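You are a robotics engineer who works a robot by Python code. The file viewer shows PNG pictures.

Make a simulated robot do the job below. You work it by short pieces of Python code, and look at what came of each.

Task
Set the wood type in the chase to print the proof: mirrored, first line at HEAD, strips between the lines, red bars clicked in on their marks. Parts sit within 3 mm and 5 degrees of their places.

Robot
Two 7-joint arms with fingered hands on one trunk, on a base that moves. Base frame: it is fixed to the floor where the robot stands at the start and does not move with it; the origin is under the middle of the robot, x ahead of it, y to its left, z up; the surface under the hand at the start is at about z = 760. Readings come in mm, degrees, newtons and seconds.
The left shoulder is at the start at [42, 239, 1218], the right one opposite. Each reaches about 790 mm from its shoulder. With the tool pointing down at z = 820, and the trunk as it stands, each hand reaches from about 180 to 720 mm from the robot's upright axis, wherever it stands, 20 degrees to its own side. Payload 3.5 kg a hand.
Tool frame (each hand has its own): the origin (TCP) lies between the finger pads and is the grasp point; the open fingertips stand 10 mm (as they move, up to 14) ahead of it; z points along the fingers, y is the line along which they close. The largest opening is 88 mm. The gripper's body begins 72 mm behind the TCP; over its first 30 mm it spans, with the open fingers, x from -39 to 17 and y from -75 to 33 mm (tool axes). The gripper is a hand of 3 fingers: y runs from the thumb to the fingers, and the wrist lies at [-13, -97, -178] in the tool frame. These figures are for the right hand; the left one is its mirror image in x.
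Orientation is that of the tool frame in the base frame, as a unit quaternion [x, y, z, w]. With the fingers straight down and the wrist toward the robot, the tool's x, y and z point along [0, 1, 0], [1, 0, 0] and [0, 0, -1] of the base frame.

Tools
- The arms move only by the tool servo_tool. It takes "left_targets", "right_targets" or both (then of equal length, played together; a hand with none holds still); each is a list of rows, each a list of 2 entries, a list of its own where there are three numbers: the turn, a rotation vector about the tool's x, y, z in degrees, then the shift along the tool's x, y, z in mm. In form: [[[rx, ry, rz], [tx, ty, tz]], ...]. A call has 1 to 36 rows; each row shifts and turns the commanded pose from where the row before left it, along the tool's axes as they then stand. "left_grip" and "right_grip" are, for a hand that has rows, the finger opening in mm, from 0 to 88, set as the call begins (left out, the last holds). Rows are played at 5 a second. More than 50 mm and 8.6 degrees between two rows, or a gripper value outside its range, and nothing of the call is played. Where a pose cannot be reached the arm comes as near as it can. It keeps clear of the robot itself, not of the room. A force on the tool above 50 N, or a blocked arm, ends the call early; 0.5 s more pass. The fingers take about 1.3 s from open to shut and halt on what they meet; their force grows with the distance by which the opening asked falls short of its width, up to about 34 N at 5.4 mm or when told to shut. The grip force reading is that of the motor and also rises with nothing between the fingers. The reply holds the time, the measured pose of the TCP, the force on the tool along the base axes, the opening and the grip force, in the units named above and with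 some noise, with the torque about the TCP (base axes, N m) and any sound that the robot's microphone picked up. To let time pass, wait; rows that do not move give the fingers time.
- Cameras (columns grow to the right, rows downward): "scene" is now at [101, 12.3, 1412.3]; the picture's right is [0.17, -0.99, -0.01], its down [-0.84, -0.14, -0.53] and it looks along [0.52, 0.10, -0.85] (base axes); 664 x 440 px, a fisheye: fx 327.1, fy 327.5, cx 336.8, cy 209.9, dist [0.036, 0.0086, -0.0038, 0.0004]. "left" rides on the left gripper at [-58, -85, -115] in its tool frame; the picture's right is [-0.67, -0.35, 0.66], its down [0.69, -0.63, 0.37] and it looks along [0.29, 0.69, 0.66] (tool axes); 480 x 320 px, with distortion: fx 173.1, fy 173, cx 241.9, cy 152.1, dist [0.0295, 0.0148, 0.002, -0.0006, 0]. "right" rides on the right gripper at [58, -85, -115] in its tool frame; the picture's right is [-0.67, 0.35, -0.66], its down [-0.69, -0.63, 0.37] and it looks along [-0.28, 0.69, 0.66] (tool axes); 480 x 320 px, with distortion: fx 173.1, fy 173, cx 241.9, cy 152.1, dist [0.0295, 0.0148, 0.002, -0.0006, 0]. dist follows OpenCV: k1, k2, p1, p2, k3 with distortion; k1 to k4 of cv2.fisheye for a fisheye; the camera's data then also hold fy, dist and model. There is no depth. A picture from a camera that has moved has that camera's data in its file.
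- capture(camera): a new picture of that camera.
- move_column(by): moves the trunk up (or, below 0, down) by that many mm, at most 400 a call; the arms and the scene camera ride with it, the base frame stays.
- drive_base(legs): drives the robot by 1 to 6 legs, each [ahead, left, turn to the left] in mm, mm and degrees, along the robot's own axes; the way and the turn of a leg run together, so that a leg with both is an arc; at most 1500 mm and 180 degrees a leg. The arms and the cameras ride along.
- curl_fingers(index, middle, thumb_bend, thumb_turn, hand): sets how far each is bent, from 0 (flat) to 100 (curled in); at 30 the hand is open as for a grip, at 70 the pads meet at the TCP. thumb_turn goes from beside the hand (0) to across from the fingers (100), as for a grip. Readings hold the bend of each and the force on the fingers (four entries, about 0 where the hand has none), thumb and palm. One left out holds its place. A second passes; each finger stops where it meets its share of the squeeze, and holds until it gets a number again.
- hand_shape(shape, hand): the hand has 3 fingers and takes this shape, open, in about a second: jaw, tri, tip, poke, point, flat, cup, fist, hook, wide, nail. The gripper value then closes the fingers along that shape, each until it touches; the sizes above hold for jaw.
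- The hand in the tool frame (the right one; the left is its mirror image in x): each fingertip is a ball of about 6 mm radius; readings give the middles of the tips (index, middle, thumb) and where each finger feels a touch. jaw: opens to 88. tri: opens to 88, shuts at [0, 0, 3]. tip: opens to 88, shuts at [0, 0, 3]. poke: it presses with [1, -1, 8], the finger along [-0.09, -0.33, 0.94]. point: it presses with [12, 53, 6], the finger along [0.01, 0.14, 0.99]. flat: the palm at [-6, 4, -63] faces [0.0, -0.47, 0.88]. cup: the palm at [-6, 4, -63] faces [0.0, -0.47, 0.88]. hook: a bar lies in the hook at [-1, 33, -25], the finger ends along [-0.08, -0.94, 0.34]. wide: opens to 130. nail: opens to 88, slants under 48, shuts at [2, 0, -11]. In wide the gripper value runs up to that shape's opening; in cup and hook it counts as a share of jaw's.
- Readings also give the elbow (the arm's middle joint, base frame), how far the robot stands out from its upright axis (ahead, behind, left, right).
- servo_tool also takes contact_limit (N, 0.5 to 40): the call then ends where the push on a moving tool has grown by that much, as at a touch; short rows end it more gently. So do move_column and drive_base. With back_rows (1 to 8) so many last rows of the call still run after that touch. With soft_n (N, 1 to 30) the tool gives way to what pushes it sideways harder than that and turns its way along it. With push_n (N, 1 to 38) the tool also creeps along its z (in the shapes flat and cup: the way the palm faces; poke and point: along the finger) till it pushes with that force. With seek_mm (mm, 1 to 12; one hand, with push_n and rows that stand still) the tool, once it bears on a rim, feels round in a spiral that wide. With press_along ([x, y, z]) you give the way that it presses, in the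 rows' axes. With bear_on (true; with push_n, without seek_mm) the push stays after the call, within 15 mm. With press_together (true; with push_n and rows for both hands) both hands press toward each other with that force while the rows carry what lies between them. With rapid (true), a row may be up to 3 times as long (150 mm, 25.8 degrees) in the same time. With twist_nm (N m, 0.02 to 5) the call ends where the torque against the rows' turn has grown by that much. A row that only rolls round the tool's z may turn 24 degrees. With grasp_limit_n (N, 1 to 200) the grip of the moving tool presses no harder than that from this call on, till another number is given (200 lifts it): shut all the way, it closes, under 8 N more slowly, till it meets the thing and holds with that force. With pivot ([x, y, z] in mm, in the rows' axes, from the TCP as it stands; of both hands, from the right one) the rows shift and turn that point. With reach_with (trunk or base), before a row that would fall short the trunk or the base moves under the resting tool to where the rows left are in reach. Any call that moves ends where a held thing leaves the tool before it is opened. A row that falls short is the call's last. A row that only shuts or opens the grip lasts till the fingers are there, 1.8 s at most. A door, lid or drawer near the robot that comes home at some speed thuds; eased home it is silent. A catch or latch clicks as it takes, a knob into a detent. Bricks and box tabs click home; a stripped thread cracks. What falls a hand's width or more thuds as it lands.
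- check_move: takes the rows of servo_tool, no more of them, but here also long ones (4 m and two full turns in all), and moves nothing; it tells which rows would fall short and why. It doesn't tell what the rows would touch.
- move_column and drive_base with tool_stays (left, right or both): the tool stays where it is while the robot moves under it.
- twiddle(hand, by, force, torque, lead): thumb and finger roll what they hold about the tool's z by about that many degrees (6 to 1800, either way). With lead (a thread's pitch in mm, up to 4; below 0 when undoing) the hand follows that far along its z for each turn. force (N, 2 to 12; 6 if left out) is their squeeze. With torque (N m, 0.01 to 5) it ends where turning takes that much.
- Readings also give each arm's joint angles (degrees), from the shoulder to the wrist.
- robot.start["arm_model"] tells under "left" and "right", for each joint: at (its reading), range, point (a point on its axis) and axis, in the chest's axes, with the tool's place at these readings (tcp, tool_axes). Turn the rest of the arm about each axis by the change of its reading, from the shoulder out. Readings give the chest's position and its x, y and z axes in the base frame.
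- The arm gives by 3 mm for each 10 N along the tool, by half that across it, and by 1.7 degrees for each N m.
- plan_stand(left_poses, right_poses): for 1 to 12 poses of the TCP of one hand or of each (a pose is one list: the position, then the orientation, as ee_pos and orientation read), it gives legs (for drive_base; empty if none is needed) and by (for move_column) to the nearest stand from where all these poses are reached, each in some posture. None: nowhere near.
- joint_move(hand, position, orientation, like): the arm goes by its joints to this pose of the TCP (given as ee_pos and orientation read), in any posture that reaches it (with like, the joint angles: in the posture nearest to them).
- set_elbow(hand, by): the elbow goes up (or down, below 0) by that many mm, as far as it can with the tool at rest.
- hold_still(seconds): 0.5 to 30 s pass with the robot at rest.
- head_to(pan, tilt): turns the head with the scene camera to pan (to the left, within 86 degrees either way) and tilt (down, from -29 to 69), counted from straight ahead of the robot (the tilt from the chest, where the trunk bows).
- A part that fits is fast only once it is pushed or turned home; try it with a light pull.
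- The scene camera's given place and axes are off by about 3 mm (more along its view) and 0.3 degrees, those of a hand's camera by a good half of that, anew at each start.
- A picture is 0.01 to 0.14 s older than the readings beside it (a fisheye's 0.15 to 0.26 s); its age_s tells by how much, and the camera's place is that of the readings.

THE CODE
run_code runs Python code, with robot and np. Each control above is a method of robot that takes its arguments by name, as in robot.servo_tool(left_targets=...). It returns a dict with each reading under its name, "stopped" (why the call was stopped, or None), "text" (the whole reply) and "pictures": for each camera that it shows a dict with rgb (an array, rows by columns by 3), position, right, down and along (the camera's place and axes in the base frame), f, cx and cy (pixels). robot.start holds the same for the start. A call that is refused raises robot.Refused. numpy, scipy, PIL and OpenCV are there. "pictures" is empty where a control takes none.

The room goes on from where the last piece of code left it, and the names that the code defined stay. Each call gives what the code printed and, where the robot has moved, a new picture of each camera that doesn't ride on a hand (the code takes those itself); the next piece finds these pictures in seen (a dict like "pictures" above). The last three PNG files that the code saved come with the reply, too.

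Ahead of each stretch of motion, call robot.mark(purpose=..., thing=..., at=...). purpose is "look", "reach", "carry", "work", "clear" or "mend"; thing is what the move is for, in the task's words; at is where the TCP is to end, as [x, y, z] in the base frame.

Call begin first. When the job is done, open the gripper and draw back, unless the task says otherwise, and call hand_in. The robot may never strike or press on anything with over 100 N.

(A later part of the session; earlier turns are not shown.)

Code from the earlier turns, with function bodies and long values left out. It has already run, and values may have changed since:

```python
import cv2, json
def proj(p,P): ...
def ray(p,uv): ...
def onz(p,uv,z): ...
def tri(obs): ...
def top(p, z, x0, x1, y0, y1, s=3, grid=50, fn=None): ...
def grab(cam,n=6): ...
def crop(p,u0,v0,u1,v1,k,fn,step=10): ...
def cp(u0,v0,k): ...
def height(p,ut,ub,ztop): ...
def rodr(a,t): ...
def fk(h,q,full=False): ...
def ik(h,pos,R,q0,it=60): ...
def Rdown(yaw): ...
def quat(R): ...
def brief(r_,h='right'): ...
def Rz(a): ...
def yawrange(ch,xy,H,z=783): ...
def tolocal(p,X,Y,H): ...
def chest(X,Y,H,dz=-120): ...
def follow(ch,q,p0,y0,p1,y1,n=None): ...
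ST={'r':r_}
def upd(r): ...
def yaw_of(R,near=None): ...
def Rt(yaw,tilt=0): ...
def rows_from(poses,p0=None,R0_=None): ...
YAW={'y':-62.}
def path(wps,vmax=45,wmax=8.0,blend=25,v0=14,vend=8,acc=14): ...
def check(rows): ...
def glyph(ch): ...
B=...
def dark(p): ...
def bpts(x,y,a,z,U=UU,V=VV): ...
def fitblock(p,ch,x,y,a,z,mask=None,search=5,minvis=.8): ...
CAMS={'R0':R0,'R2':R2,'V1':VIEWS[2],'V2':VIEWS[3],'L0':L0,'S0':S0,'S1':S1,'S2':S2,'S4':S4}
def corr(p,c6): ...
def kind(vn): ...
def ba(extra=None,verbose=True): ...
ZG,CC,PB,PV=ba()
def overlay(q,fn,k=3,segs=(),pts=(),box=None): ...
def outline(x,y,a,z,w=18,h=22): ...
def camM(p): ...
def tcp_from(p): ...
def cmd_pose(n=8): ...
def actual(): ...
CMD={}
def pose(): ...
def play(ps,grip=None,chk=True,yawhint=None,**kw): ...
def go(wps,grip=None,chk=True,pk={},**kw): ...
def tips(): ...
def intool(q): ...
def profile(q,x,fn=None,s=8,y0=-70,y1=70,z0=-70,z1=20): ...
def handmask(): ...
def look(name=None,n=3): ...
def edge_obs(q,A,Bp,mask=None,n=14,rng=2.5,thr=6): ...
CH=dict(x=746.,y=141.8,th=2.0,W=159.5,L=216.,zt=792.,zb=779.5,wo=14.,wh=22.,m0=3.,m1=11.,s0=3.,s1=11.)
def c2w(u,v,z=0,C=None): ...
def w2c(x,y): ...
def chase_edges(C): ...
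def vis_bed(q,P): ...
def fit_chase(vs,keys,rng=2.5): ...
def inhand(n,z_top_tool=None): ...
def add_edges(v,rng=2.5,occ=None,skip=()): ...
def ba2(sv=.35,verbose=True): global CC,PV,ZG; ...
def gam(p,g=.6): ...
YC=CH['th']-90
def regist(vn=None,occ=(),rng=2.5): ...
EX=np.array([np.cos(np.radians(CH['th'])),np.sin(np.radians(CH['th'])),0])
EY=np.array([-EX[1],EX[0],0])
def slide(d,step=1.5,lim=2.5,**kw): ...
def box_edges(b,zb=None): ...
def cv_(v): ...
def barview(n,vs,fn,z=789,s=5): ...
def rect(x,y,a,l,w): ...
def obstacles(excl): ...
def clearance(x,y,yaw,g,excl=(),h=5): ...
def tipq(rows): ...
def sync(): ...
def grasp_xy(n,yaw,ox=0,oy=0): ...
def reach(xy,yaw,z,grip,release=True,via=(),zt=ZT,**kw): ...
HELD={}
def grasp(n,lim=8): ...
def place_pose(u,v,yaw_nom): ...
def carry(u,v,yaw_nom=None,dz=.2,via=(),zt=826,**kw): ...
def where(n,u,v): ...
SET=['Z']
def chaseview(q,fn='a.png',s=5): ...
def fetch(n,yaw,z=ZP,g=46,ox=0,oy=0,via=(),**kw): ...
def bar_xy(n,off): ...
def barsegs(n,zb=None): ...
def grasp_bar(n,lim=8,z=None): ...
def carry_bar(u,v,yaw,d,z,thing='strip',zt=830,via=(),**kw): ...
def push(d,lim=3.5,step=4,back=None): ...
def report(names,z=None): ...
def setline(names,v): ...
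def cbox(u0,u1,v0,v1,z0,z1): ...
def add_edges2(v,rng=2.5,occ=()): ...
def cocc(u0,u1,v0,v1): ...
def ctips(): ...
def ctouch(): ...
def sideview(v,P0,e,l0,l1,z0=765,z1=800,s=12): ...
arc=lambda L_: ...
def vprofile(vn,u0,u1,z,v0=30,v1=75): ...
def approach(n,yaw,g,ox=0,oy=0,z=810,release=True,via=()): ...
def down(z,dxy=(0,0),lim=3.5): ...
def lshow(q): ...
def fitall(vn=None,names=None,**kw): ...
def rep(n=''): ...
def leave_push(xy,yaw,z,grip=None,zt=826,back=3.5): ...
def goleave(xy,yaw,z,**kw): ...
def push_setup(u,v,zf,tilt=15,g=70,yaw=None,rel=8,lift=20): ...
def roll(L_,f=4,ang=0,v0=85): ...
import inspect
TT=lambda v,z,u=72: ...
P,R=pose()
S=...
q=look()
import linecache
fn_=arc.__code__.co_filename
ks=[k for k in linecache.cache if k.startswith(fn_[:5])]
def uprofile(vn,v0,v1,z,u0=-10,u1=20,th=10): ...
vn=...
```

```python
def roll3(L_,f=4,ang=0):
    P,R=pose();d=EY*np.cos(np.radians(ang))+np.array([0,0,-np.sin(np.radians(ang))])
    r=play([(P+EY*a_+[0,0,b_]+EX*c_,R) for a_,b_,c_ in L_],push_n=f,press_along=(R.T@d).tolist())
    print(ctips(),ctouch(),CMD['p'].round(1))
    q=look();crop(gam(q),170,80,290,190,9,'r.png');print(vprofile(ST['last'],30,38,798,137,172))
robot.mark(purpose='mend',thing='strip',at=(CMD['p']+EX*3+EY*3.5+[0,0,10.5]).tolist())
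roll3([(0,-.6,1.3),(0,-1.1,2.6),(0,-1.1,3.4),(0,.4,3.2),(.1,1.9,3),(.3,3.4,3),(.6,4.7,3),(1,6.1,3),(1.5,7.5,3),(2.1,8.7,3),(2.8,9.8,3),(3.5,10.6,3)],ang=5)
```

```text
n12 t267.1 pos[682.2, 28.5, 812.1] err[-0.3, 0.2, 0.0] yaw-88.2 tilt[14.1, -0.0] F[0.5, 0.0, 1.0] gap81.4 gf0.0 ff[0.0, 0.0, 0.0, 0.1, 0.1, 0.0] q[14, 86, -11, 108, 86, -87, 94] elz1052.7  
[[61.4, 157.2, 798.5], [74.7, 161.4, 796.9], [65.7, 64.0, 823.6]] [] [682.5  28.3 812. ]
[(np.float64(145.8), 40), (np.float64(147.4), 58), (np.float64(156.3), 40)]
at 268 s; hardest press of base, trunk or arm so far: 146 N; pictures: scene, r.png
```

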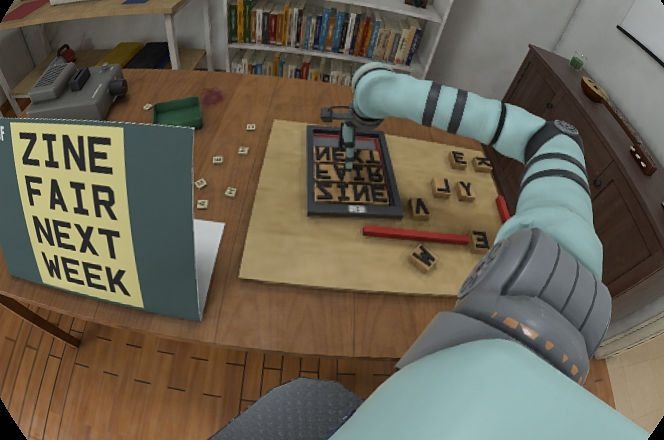

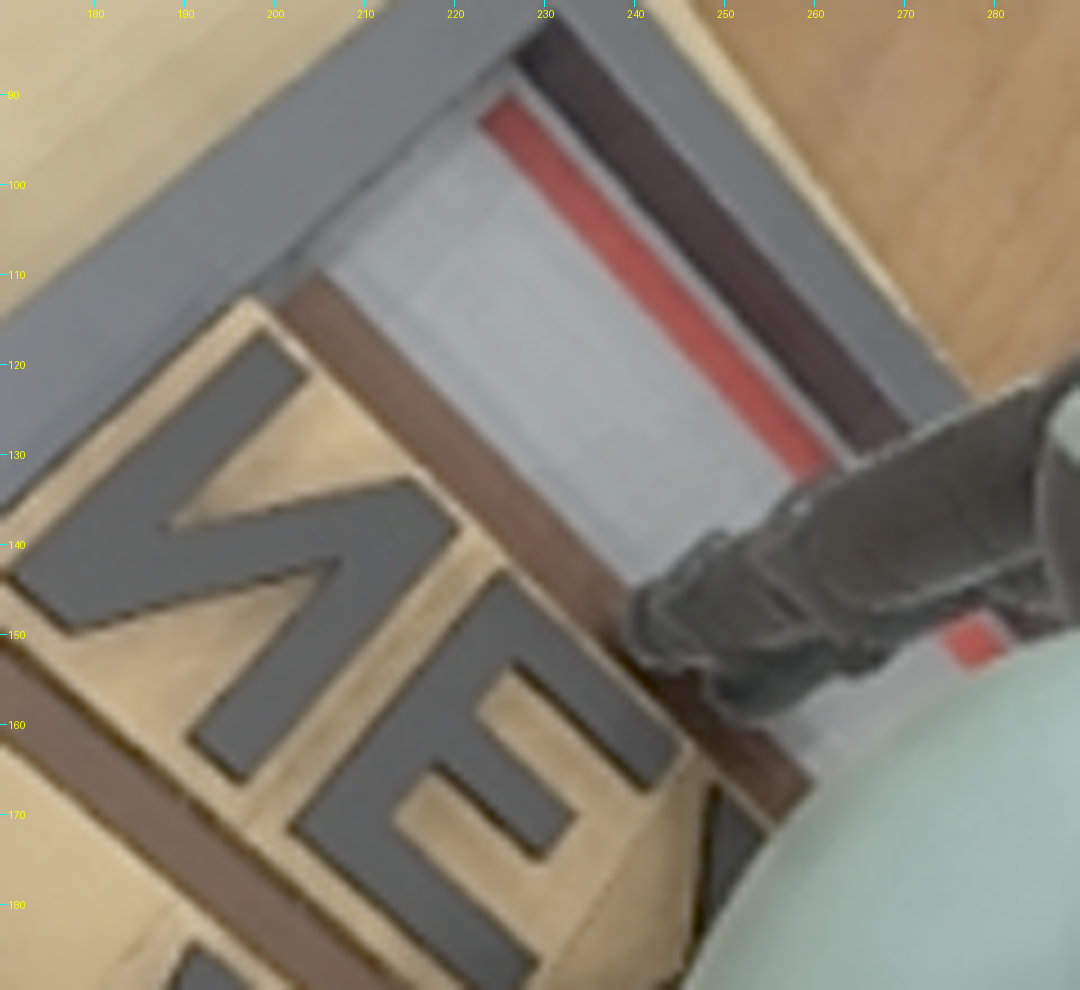

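```python
print(uprofile(ST['last'],157,163,787),uprofile(ST['last'],144,147.5,798))
R1=Rt(YC,15.5);Ft=np.array([-2,41,2.8])
robot.mark(purpose='mend',thing='strip',at=TT(170,785.5,73).tolist())
a_,b_=TT(175,797,73),TT(176,788.5,73)
ps,Q=path([(*a_,YC,15.5),(*b_,YC,15.5)],vmax=9,wmax=4,v0=6,vend=3,acc=3,blend=5)
play(ps,70,True,YC)
r_=slide([0,0,-6],step=1.3,lim=2)
print(ctips())
r_=push(EY*11+[0,0,.1],lim=4.5,step=3)
print(ctips(),ctouch())
```

```text
[(-0.0, 23), (3.9, 11)] [(1.4, 81), (4.4, 57), (7.5, 16), (10.0, 16), (11.9, 50)]
n5 t269.3 pos[678.0, 4.7, 801.9] err[-0.2, -0.2, -0.2] yaw-88.1 tilt[15.8, 0.1] F[0.4, 0.6, -0.1] gap70.2 gf0.1 ff[0.0, 0.1, 0.1, 0.0, 0.0, 0.0] q[18, 82, -13, 100, 87, -87, 88] elz1036.0  
n5 t270.6 pos[677.6, 5.3, 801.1] err[-0.5, -0.4, 0.9] yaw-88.0 tilt[15.8, 0.1] F[0.4, -0.6, 0.2] gap69.9 gf0.1 ff[0.2, 0.1, 0.1, 0.0, 0.0, 0.0] q[18, 82, -13, 100, 87, -87, 88] elz1036.2 STOP:stopped in row 4 (right hand): the force on the tool changed by as muc 
[[65.7, 175.3, 784.9], [79.9, 175.7, 786.3], [71.3, 96.3, 807.8]]
n4 t271.9 pos[678.6, 13.6, 801.3] err[1.0, -2.2, 1.1] yaw-88.1 tilt[15.6, 0.2] F[0.2, -3.8, 1.0] gap70.7 gf0.1 ff[2.1, 2.4, 0.1, 0.0, 0.1, 0.0] q[16, 83, -12, 103, 87, -86, 89] elz1040.6  ['right_touch: [[5.7, 38.6, 3.9], [-8.1, 40.1, 5.7], -]']
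[[65.6, 166.8, 785.1], [80.4, 166.8, 785.8], [71.1, 84.9, 808.5]] [[65.4, 162.6, 786.2], [79.2, 163.5, 784.0], None]
at 272 s; hardest press of base, trunk or arm so far: 146 N; pictures: scene
```

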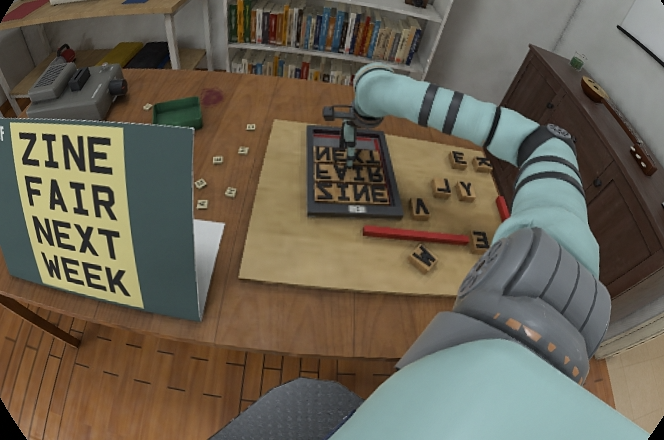

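```python
robot.mark(purpose='mend',thing='strip',at=(CMD['p']+EY*3.5+[0,0,11.7]).tolist())
roll([(0,1.5),(.1,3),(.3,4.5),(.6,5.8),(1,7.2),(1.5,8.6),(2.1,9.8),(2.8,10.9),(3.5,11.7)],ang=5,v0=137)
```

```text
n9 t274.2 pos[678.8, 15.2, 814.4] err[1.1, 0.6, 2.5] yaw-88.1 tilt[15.4, 0.1] F[0.0, -0.7, 4.5] gap67.6 gf0.1 ff[1.7, 2.5, 0.0, 0.0, 0.0, 0.0] q[16, 85, -12, 104, 88, -87, 90] elz1047.3  ['right_touch: [[5.0, 37.2, 8.0], [-10.0, 36.5, 7.5], -]']
[[66.4, 162.8, 798.0], [79.8, 163.2, 798.4], [71.1, 86.1, 820.2]] [[66.1, 161.3, 794.2], [81.1, 160.7, 794.9], None] [677.7  14.6 811.9]
[(np.float64(146.6), 39), (np.float64(148.3), 80), (np.float64(162.2), 44)]
at 275 s; hardest press of base, trunk or arm so far: 146 N; pictures: scene, r.png
```

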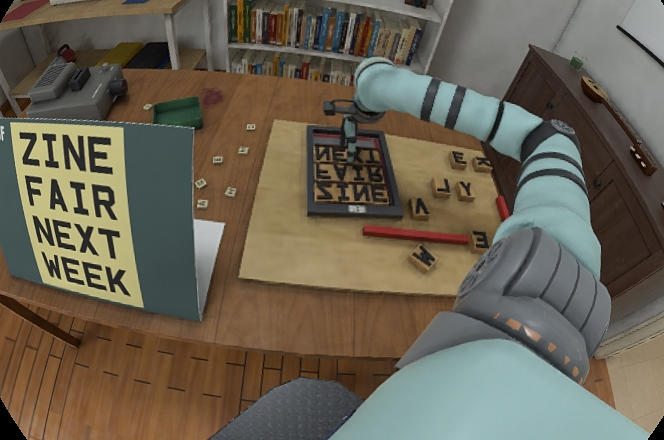

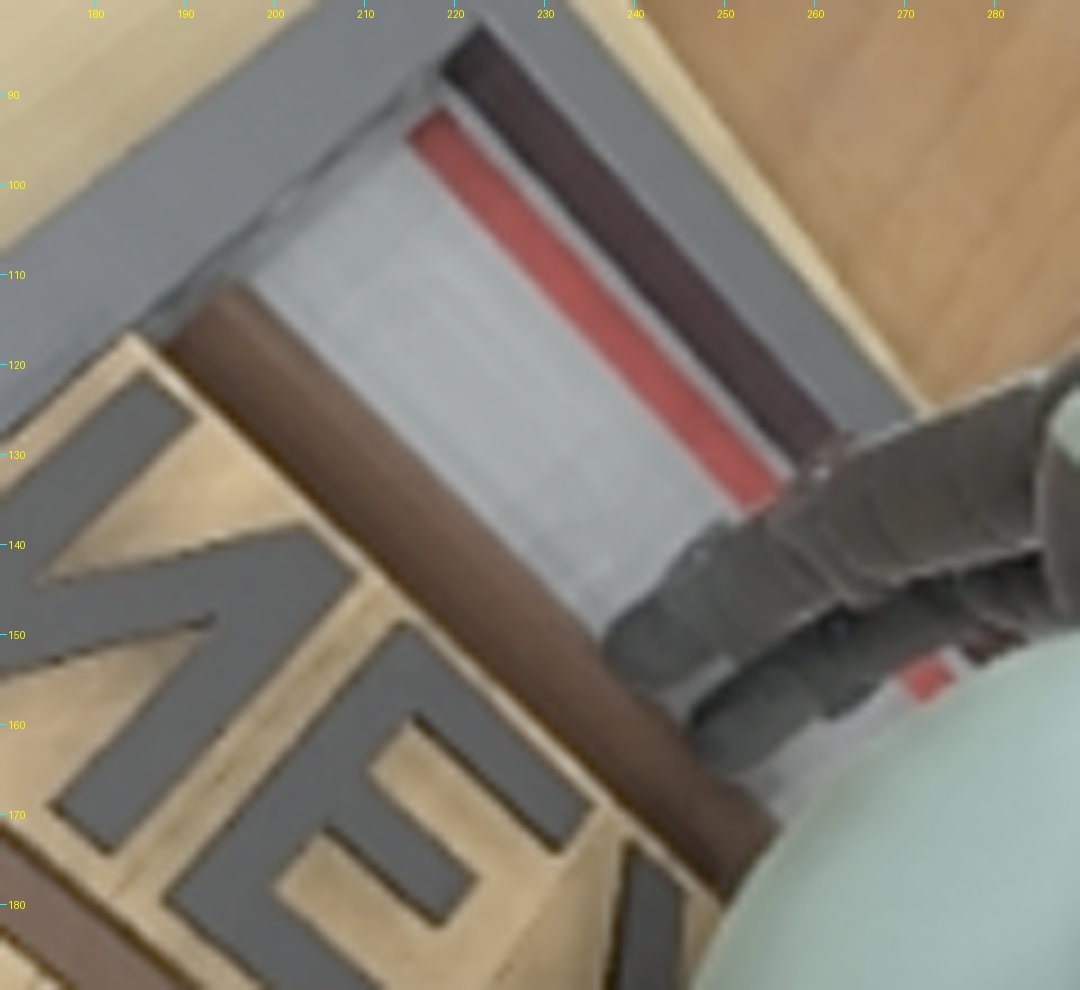

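```python
robot.mark(purpose='mend',thing='strip',at=(CMD['p']+EY*10.8+[0,0,1.8]).tolist())
roll([(1,.9),(2.3,1.7),(3.8,2.3),(5.3,2.6),(6.6,2.6)],f=4,ang=35,v0=137)
```

```text
n5 t276.2 pos[677.6, 22.3, 815.9] err[-0.2, 0.2, 1.2] yaw-88.1 tilt[15.5, 0.1] F[-0.1, -1.0, 2.7] gap70.1 gf0.0 ff[0.9, 1.5, 0.0, 0.0, 0.0, 0.1] q[15, 86, -11, 106, 89, -86, 91] elz1054.9  ['right_touch: [[5.5, 41.3, 8.3], [-10.1, 41.4, 9.1], -]']
[[65.8, 157.8, 800.9], [80.6, 158.5, 801.1], [70.8, 78.5, 823.0]] [[65.3, 157.6, 795.7], [80.9, 157.5, 794.9], None] [677.8  22.1 814.7]
[(np.float64(145.7), 45), (np.float64(147.5), 94), (np.float64(150.6), 30), (np.float64(155.8), 47)]
at 276 s; hardest press of base, trunk or arm so far: 146 N; pictures: scene, r.png
```

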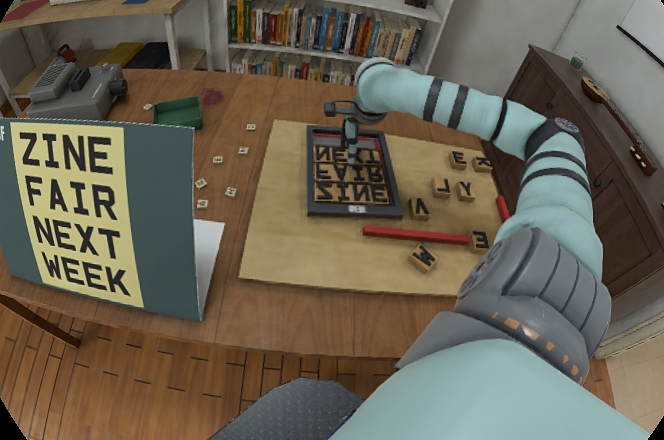

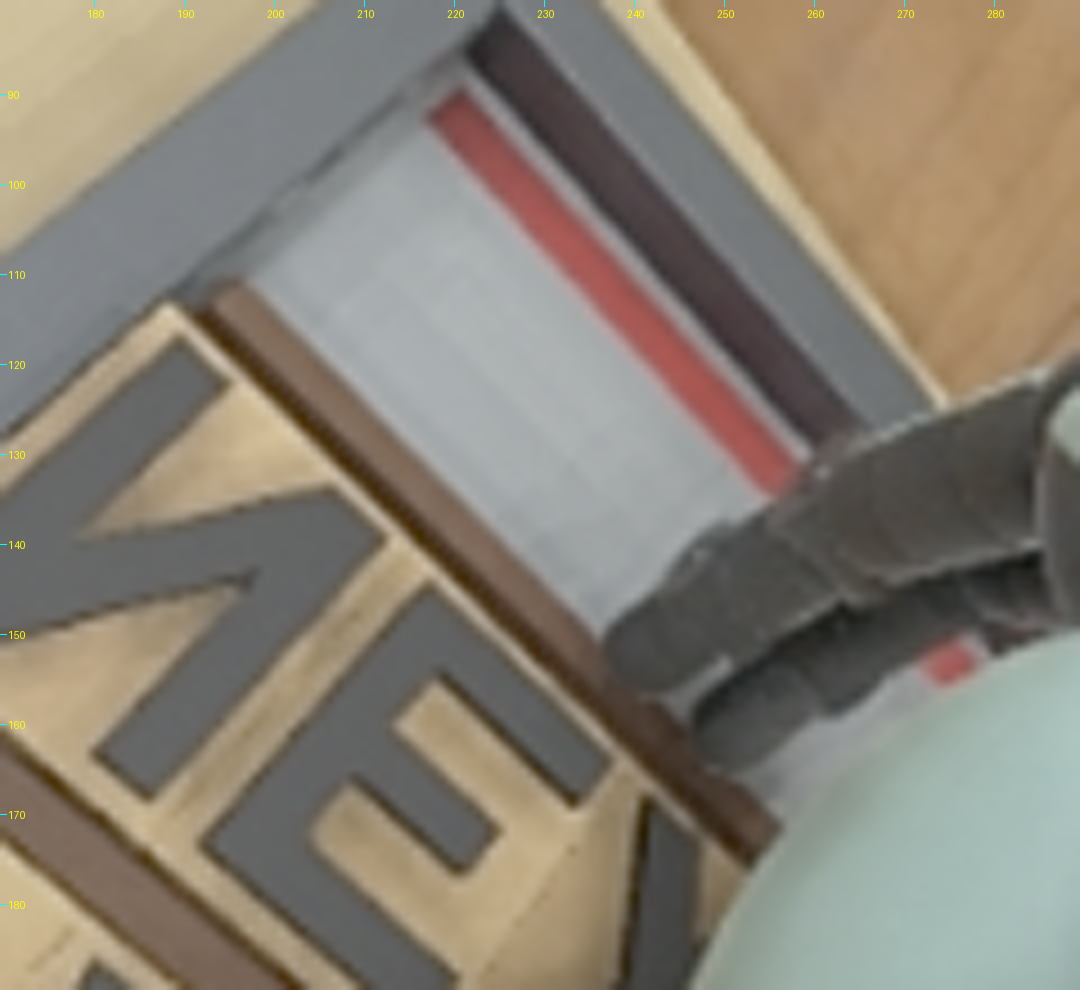

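```python
roll3([(1.2,-.1,0),(2.4,-.3,.4),(3.5,-.6,1.2),(4.1,-.8,2.2),(4.2,-.8,3.2),(4.2,-.8,3.4)],f=4,ang=45)
print(uprofile(ST['last'],152,155,795.3),uprofile(ST['last'],144,147.5,798),uprofile(ST['last'],98,103,795.3))
```

```text
n6 t278.1 pos[679.7, 26.0, 815.4] err[-1.0, -0.2, 1.6] yaw-88.3 tilt[15.4, -0.1] F[-1.3, -1.3, 4.1] gap70.4 gf0.1 ff[1.0, 3.6, 0.0, 0.0, 0.0, 0.0] q[15, 86, -12, 106, 89, -87, 92] elz1056.5  ['right_touch: [[5.5, 41.6, 8.4], [-10.1, 40.7, 7.7], -]']
[[62.7, 153.9, 800.0], [76.1, 155.7, 799.9], [67.7, 74.6, 822.1]] [[62.2, 153.9, 794.6], [77.8, 153.3, 795.5], None] [680.7  26.2 813.8]
[(np.float64(145.3), 53), (np.float64(146.9), 69), (np.float64(152.5), 46)]
[(0.5, 26), (4.3, 10)] [(1.6, 79), (4.4, 36), (12.0, 41)] [(0.4, 53)]
at 278 s; hardest press of base, trunk or arm so far: 146 N; pictures: scene, r.png
```

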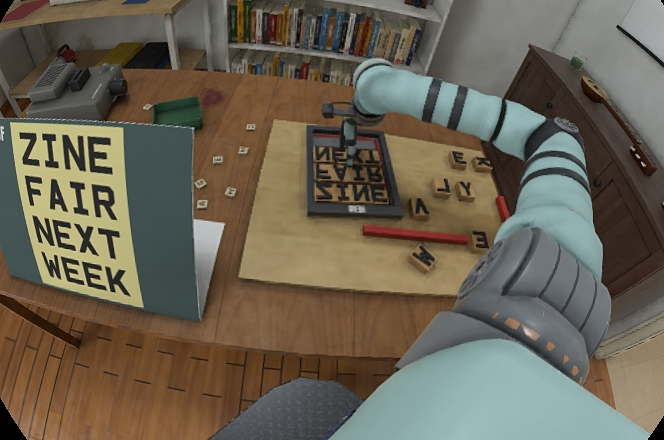

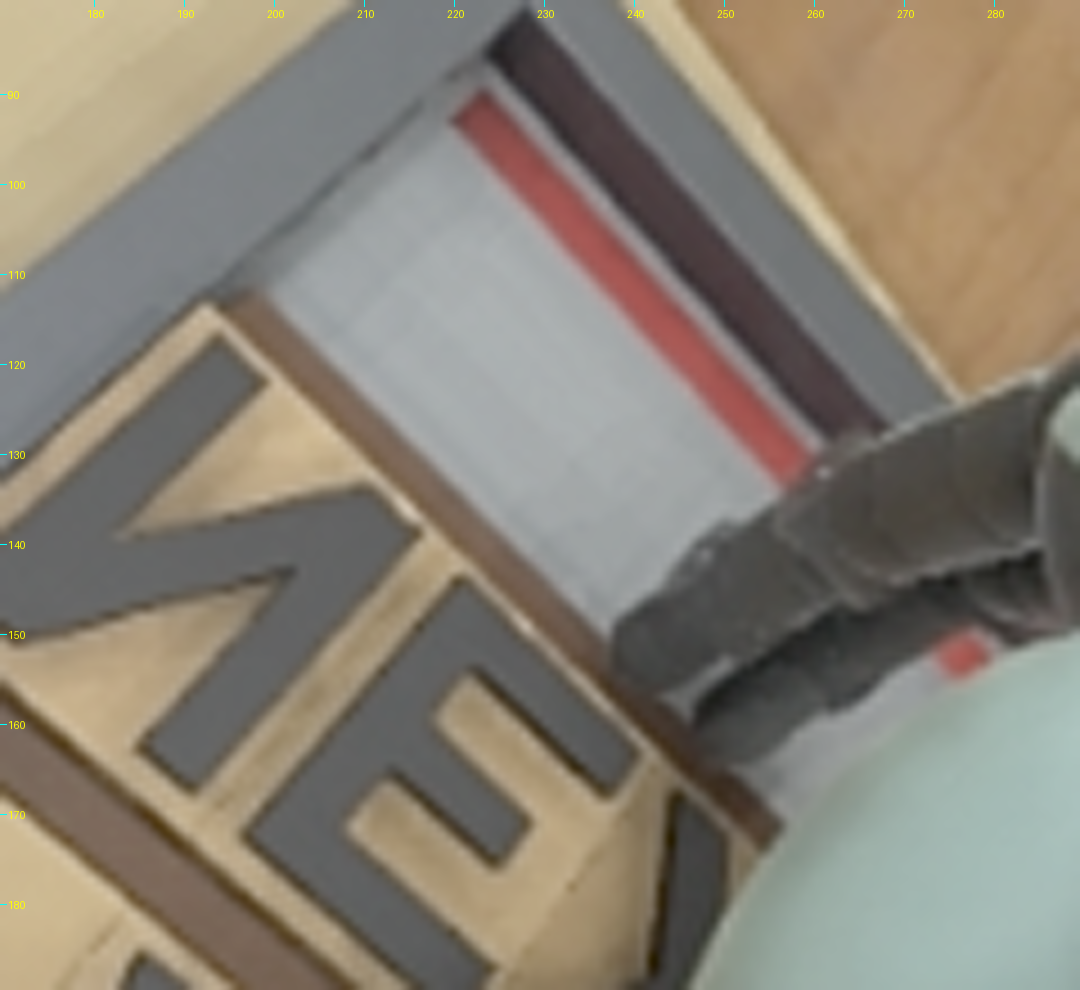

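```python
P,R=pose()
robot.mark(purpose='clear',thing='strip',at=(P+[0,0,16]).tolist())
play([(P-EX*1.2+[0,0,.8],R),(P-EX*1.8+[0,0,3.5],R),(P-EX*1.8+[0,0,9],R),(P-EX*1.8+[0,0,16],R)])
q=look();chaseview(q);print(vprofile(ST['last'],30,38,798,137,172),vprofile(ST['last'],8,16,798,137,172))
report(['F','A','I2','N2','E1'])
print(uprofile(ST['last'],152,155,795.3),uprofile(ST['last'],144,147.5,798))
for n,y in [('W',134.9),('W',-45.1),('E4',87.2),('E4',-92.8),('E3',-91.6),('K',-179.5),('K',.5)]:
    print(n,y,clearance(*B[n][:2],y,45,excl=[n],h=4))
```

```text
n4 t279.4 pos[679.7, 27.2, 830.4] err[0.8, 1.0, 0.6] yaw-88.1 tilt[15.7, 0.2] F[-1.1, -0.2, 0.0] gap69.9 gf0.0 ff[0.0, 0.1, 0.0, 0.0, 0.0, 0.0] q[14, 89, -10, 107, 92, -87, 92] elz1068.4  
[(np.float64(145.7), 37), (np.float64(147.4), 58), (np.float64(153.1), 43)] [(np.float64(147.5), 62), (np.float64(153.2), 42)]
 F[17.8 73.3]a-0.0 A[53.6 73.3]a-0.0 N2[ 18.2 125.2]a-0.5 E1[ 54.1 125.1]a-0.3
[(-1.1, 21), (3.1, 10)] [(0.1, 60), (3.0, 38), (10.5, 48)]
W 134.9 {'f': (52.8, 'LB'), 't': (15.2, 'LB')}
W -45.1 {'f': (7.2, 'LB'), 't': (55.4, 'LB')}
E4 87.2 {'f': (27.0, 'LB'), 't': (30.4, 'LB')}
E4 -92.8 {'f': (27.3, 'LB'), 't': (32.0, 'LB')}
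E3 -91.6 {'f': (35.5, 'K'), 't': (42.8, 'K')}
K -179.5 {'f': (76.1, 'E3'), 't': (15.0, 'E3')}
K 0.5 {'f': (12.3, 'E3'), 't': (74.3, 'E3')}
at 279 s; hardest press of base, trunk or arm so far: 146 N; pictures: scene, a.png
```

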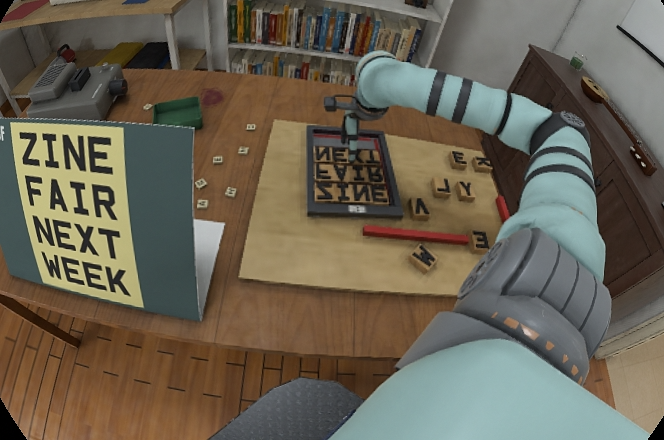

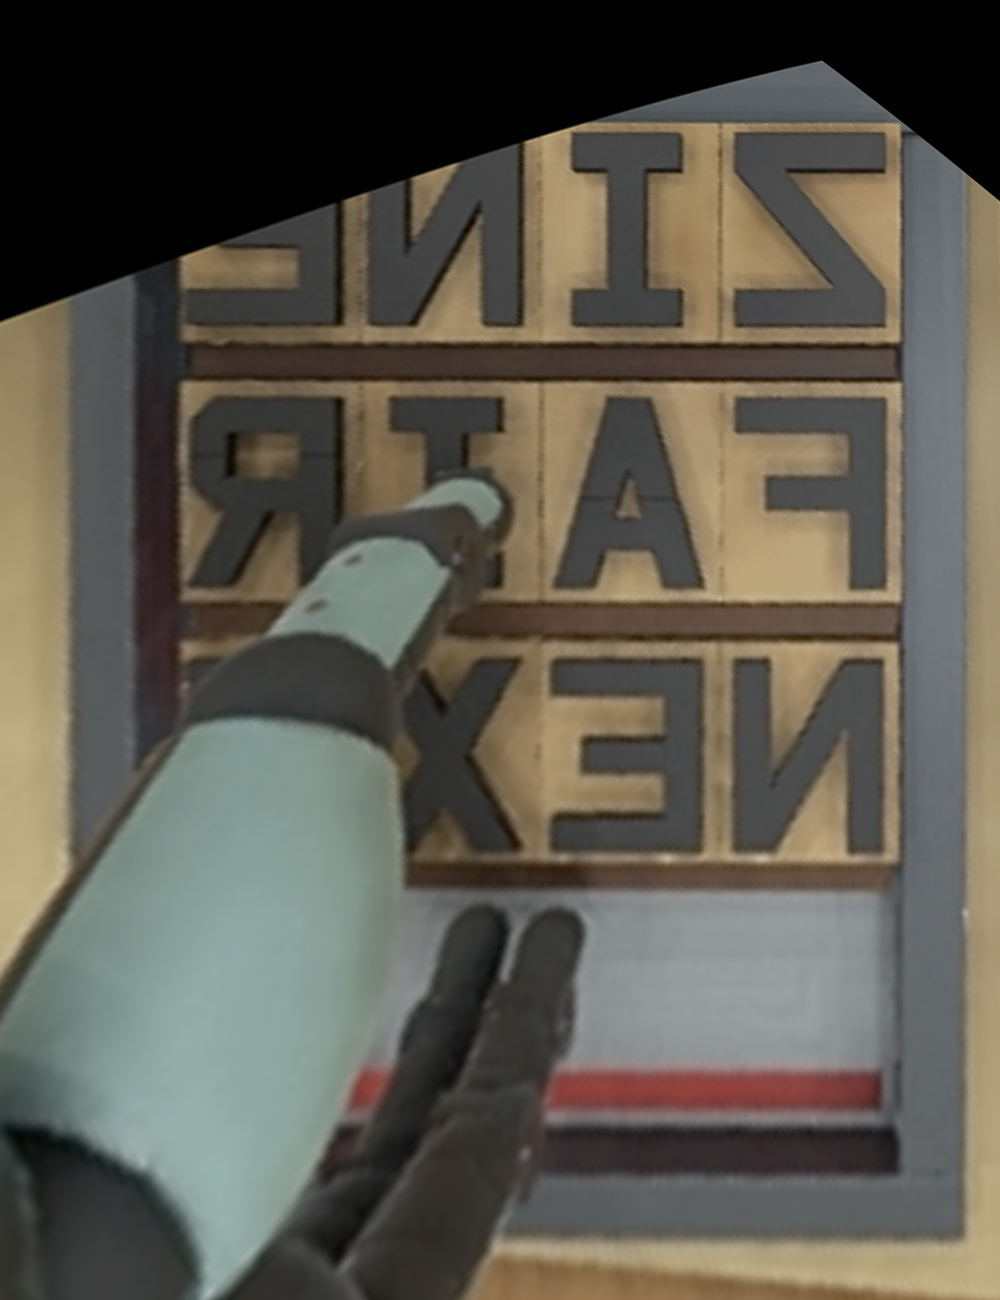

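```python
for vn in ['V67','V68','V69','V70',ST['last']]:
    print(vn,'v',[(float(a),b) for a,b in vprofile(vn,20,40,779,190,225)],'wall',[(float(a),b) for a,b in vprofile(vn,20,40,791.8,208,240)],'u',uprofile(vn,206,210,779,-8,12))
for n,y in [('W',134.9),('W',-225.1),('E4',87.2),('E3',-91.6),('K',-179.5)]:
    xy=grasp_xy(n,y);P,R=pose();y0=yaw_of(R,YAW['y'])
    ps,Q=path([(xy[0],xy[1],826,y),(xy[0],xy[1],791,y)],blend=16,v0=10,vend=6,acc=12)
    print(n,y,len(ps),check(rows_from(ps))[:200] if len(ps)<=36 else '')
```

```text
V67 v [(200.9, 49), (216.0, 20)] wall [(229.6, 41), (237.9, 28)] u [(1.5, 12), (4.6, 39), (7.1, 22)]
V68 v [(202.4, 25), (211.6, 15), (213.9, 20), (217.3, 26)] wall [(217.5, 15), (231.1, 45), (236.2, 25)] u [(1.1, 16), (2.9, 18)]
V69 v [(192.3, 29), (200.9, 30), (204.1, 35), (212.9, 28), (216.0, 41)] wall [(216.0, 30), (229.7, 35)] u [(-1.0, 28), (3.5, 30)]
V70 v [(194.1, 31), (202.6, 24), (204.4, 29), (213.0, 24), (216.3, 38)] wall [(216.3, 31), (230.1, 38), (238.4, 31)] u [(-1.2, 24), (3.9, 26)]
V76 v [(203.6, 28), (212.3, 23), (215.7, 37)] wall [(215.7, 26), (229.4, 31), (236.9, 27)] u [(-1.9, 23), (-0.0, 20), (2.5, 32)]
W 134.9 32 every row is in reach
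W -225.1 22 right hand would fall short: row 22 (row 22: the arm would meet the robot's body; short by 5.0 mm and 0.0 degrees; another posture of the arm reaches the last pose; with reach_with the robot looks for
E4 87.2 26 every row is in reach
E3 -91.6 11 every row is in reach
K -179.5 16 every row is in reach
at 279 s; hardest press of base, trunk or arm so far: 146 N; pictures: scene
```

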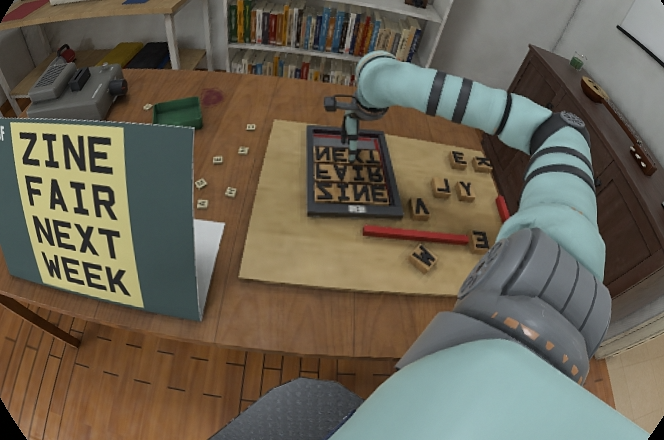

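```python
y=-135.1;xy=grasp_xy('W',y);print(clearance(*xy,y,39,excl=['W']))
ps,Q=path([(xy[0],xy[1],826,y),(xy[0],xy[1],790,y)],blend=16,v0=10,vend=6,acc=12)
T_=c2w(38,181)
rows=rows_from(ps);print(len(ps),check(rows)[:300])
ps2=ps+[(np.array([xy[0],xy[1],826]),Rdown(y))]+[(np.array([*(xy+(T_[:2]-xy)*t),826]),Rdown(y+(2-y)*t)) for t in np.linspace(0,1,18)[1:]]+[(np.array([T_[0],T_[1],797]),Rdown(2))]
print(len(ps2),check(rows_from(ps2))[:300])
print(ST['r']['right_elbow'],ST['r'].get('left_elbow'))
```

```text
{'f': (9.6, 'LB'), 't': (54.8, 'LB')}
11 right hand would fall short: row 7, 8, 9 (row 7: joint 1, 4 at its end (1 is at the shoulder); short by 29.0 mm and 5.0 degrees; the last pose is in reach with the trunk moved by 50.0 mm; with reach_with the robot looks for a place from which the rows are in reach)
30 right hand would fall short: row 7, 8, 9, 12, 24, 25, 26, 27, 28, 29, 30 (row 7: joint 1, 4 at its end (1 is at the shoulder); short by 29.0 mm and 5.0 degrees; another posture of the arm reaches the last pose; with reach_with the robot looks for a place from which the rows are in reach)
[418.0, 224.3, 1068.4] [1099.8, 758.5, 813.0]
at 279 s; hardest press of base, trunk or arm so far: 146 N; pictures: scene
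```

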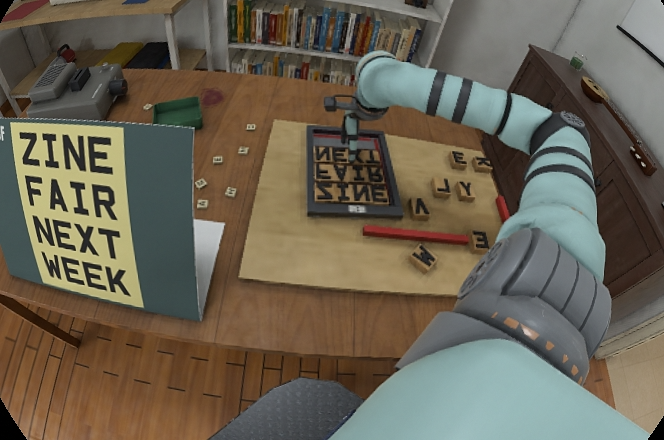

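```python
try:
    d=approach('W',134.9,45,release=False);print(d)
except (RuntimeError,AssertionError) as e: print('ERR',e)
```

```text
n34 t286.5 pos[545.3, 251.2, 810.9] err[0.9, 0.3, 0.9] yaw134.8 tilt[0.0, -0.2] F[1.4, 0.6, 0.0] gap44.7 gf0.0 ff[0.0, 0.1, 0.1, 0.0, 0.0, 0.0] q[-26, 88, 14, 131, 144, -131, -100] elz1081.9  
V77 W(-0.6,+1.4,-0.8|0.89,1.1) P(-0.8,+0.8,-0.3|0.82,1.9) E4(-0.6,+1.5,-1.3|0.88,1.1) V(-0.4,+1.1,+0.4|0.91,0.4)
block in tool frame [ 0.2  1.8 -0. ] wanted 0 0
[-1.43798514e+00  1.13265959e+00  1.18149845e-16]
at 287 s; hardest press of base, trunk or arm so far: 146 N; pictures: scene, r.png
```

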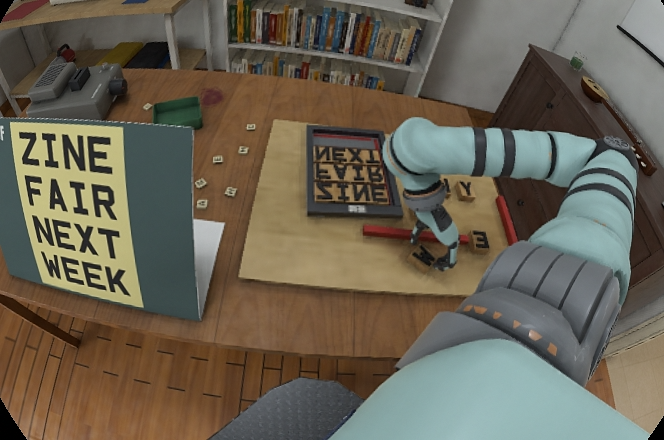

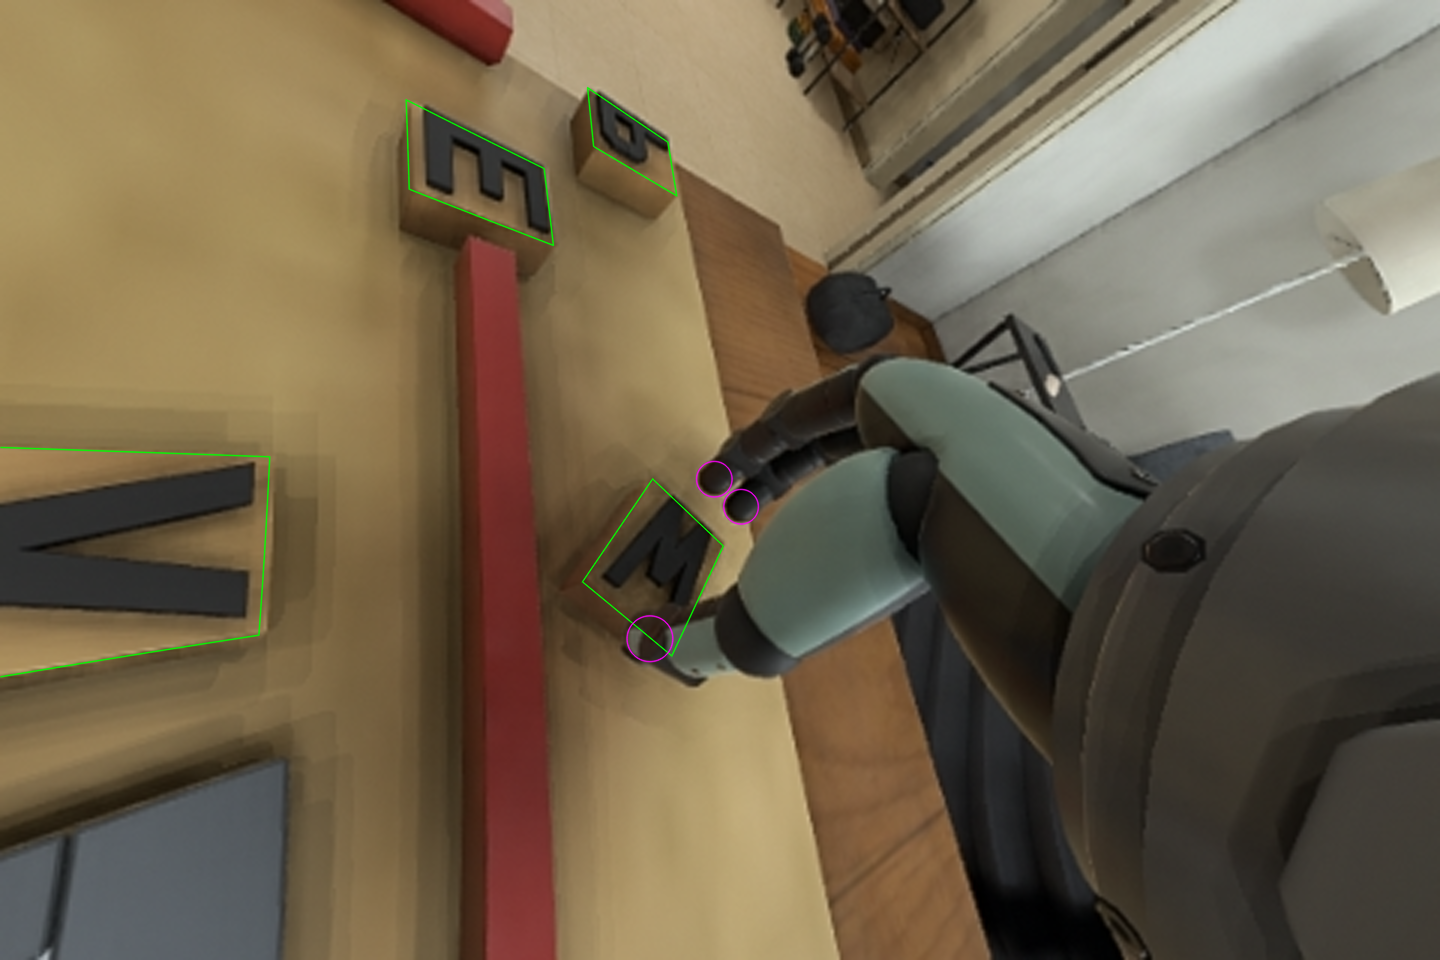

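```python
r=down(791.4,d[:2]*.85)
if r['stopped'] is None:
    grasp('W');print(ST['act'][0], place_pose(21,186,YC))
```

```text
n5 t288.0 pos[544.6, 252.2, 792.0] err[1.5, 0.4, 0.6] yaw134.7 tilt[0.0, -0.3] F[-0.5, -0.6, -0.3] gap44.8 gf0.0 ff[0.0, 0.0, 0.0, 0.0, 0.1, 0.1] q[-22, 86, 8, 130, 140, -130, -101] elz1069.1  
n1 t289.0 pos[544.7, 252.2, 792.0] err[1.5, 0.3, 0.6] yaw134.7 tilt[0.1, -0.2] F[0.1, -1.0, 0.0] gap39.5 gf8.1 ff[4.5, 3.0, 0.0, 0.1, 7.5, 0.0] q[-22, 86, 8, 130, 140, -130, -101] elz1069.1  ['right_mean force: [-0.16, 0.09, -0.24]', 'right_touch: [[5.0, 22.1, 2.7], [-8.6, 21.7, 3.4], [0.0, -22.8, 1.8]]']
held W [ 0.3 -1.3] 177.7 0.9
[544.65589448 252.18608038 791.97244702] (array([729.54218106, -43.39278878]), np.float64(-86.18063940629231))
at 289 s; hardest press of base, trunk or arm so far: 146 N; pictures: scene
```

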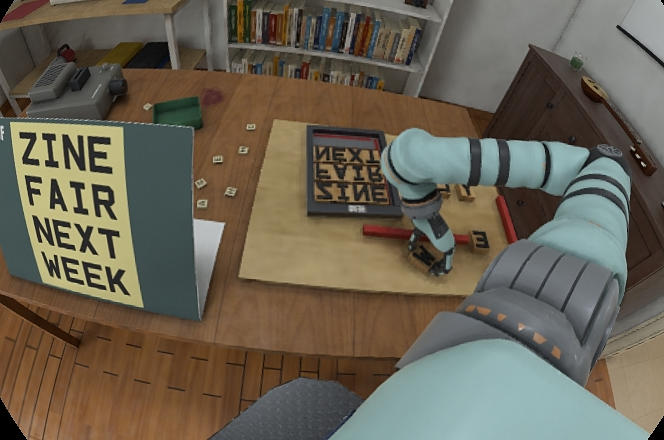

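```python
HELD['da']=178.6;HELD['d']=np.array([.3,-.6])
def carry4(u,v=186,z=806.3,zt=826):
    T,yaw=place_pose(u,v,YC)
    robot.mark(purpose='carry',thing='wood type '+HELD['n'][0],at=[T[0],T[1],z])
    P,R=pose();y0=yaw_of(R,YAW['y'])
    ps,Q=path([(P[0],P[1],zt,y0),(T[0],T[1],zt,yaw),(T[0],T[1],z,yaw)],blend=12,v0=10,vend=4,acc=10,wmax=8.4,vmax=47)
    return play(ps,None,True,yaw)
def held4(n,u,v=186):
    q=look();P,R=ST['act'];x,y,_=c2w(u,v);f=fitblock(q,n[0],x,y,CH['th']+90,ZG+P[2]-HELD['za'],ST['mask'],2.5,.35)
    print(n,w2c(f['x'],f['y']).round(1),round(f['a']-90-CH['th'],1),round(f['s'],2),'z',P[2].round(1),ctips());report(['N2','E1','X','T']+[m for m in SET if m in('W','E4','E3')])
    chaseview(q);return q
HELD['za']=792.0
r=carry4(22)
q=held4('W',22);crop(gam(q),140,100,290,250,7,'r.png')
```

```text
n32 t295.7 pos[729.5, -42.3, 806.6] err[1.0, 0.5, 0.3] yaw-86.9 tilt[0.3, -0.3] F[-0.4, 0.1, -1.0] gap39.3 gf8.0 ff[4.5, 2.9, 0.0, 0.0, 7.4, 0.0] q[32, 79, -27, 99, 67, -81, 95] elz1027.8  ['right_touch: [[5.0, 21.1, 2.9], [-10.2, 22.7, 3.1], [0.8, -22.5, 2.1]]']
W [ 21.  184.9] -2.8 0.89 z 806.6 [[16.5, 211.9, 803.5], [32.5, 213.3, 802.7], [22.8, 160.2, 804.3]]
 N2[ 18.2 126.1]a-0.9 E1[ 54.  126.1]a-0.3 X[ 89.4 126.2]a-1.3
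at 296 s; hardest press of base, trunk or arm so far: 146 N; pictures: scene, a.png, r.png
```

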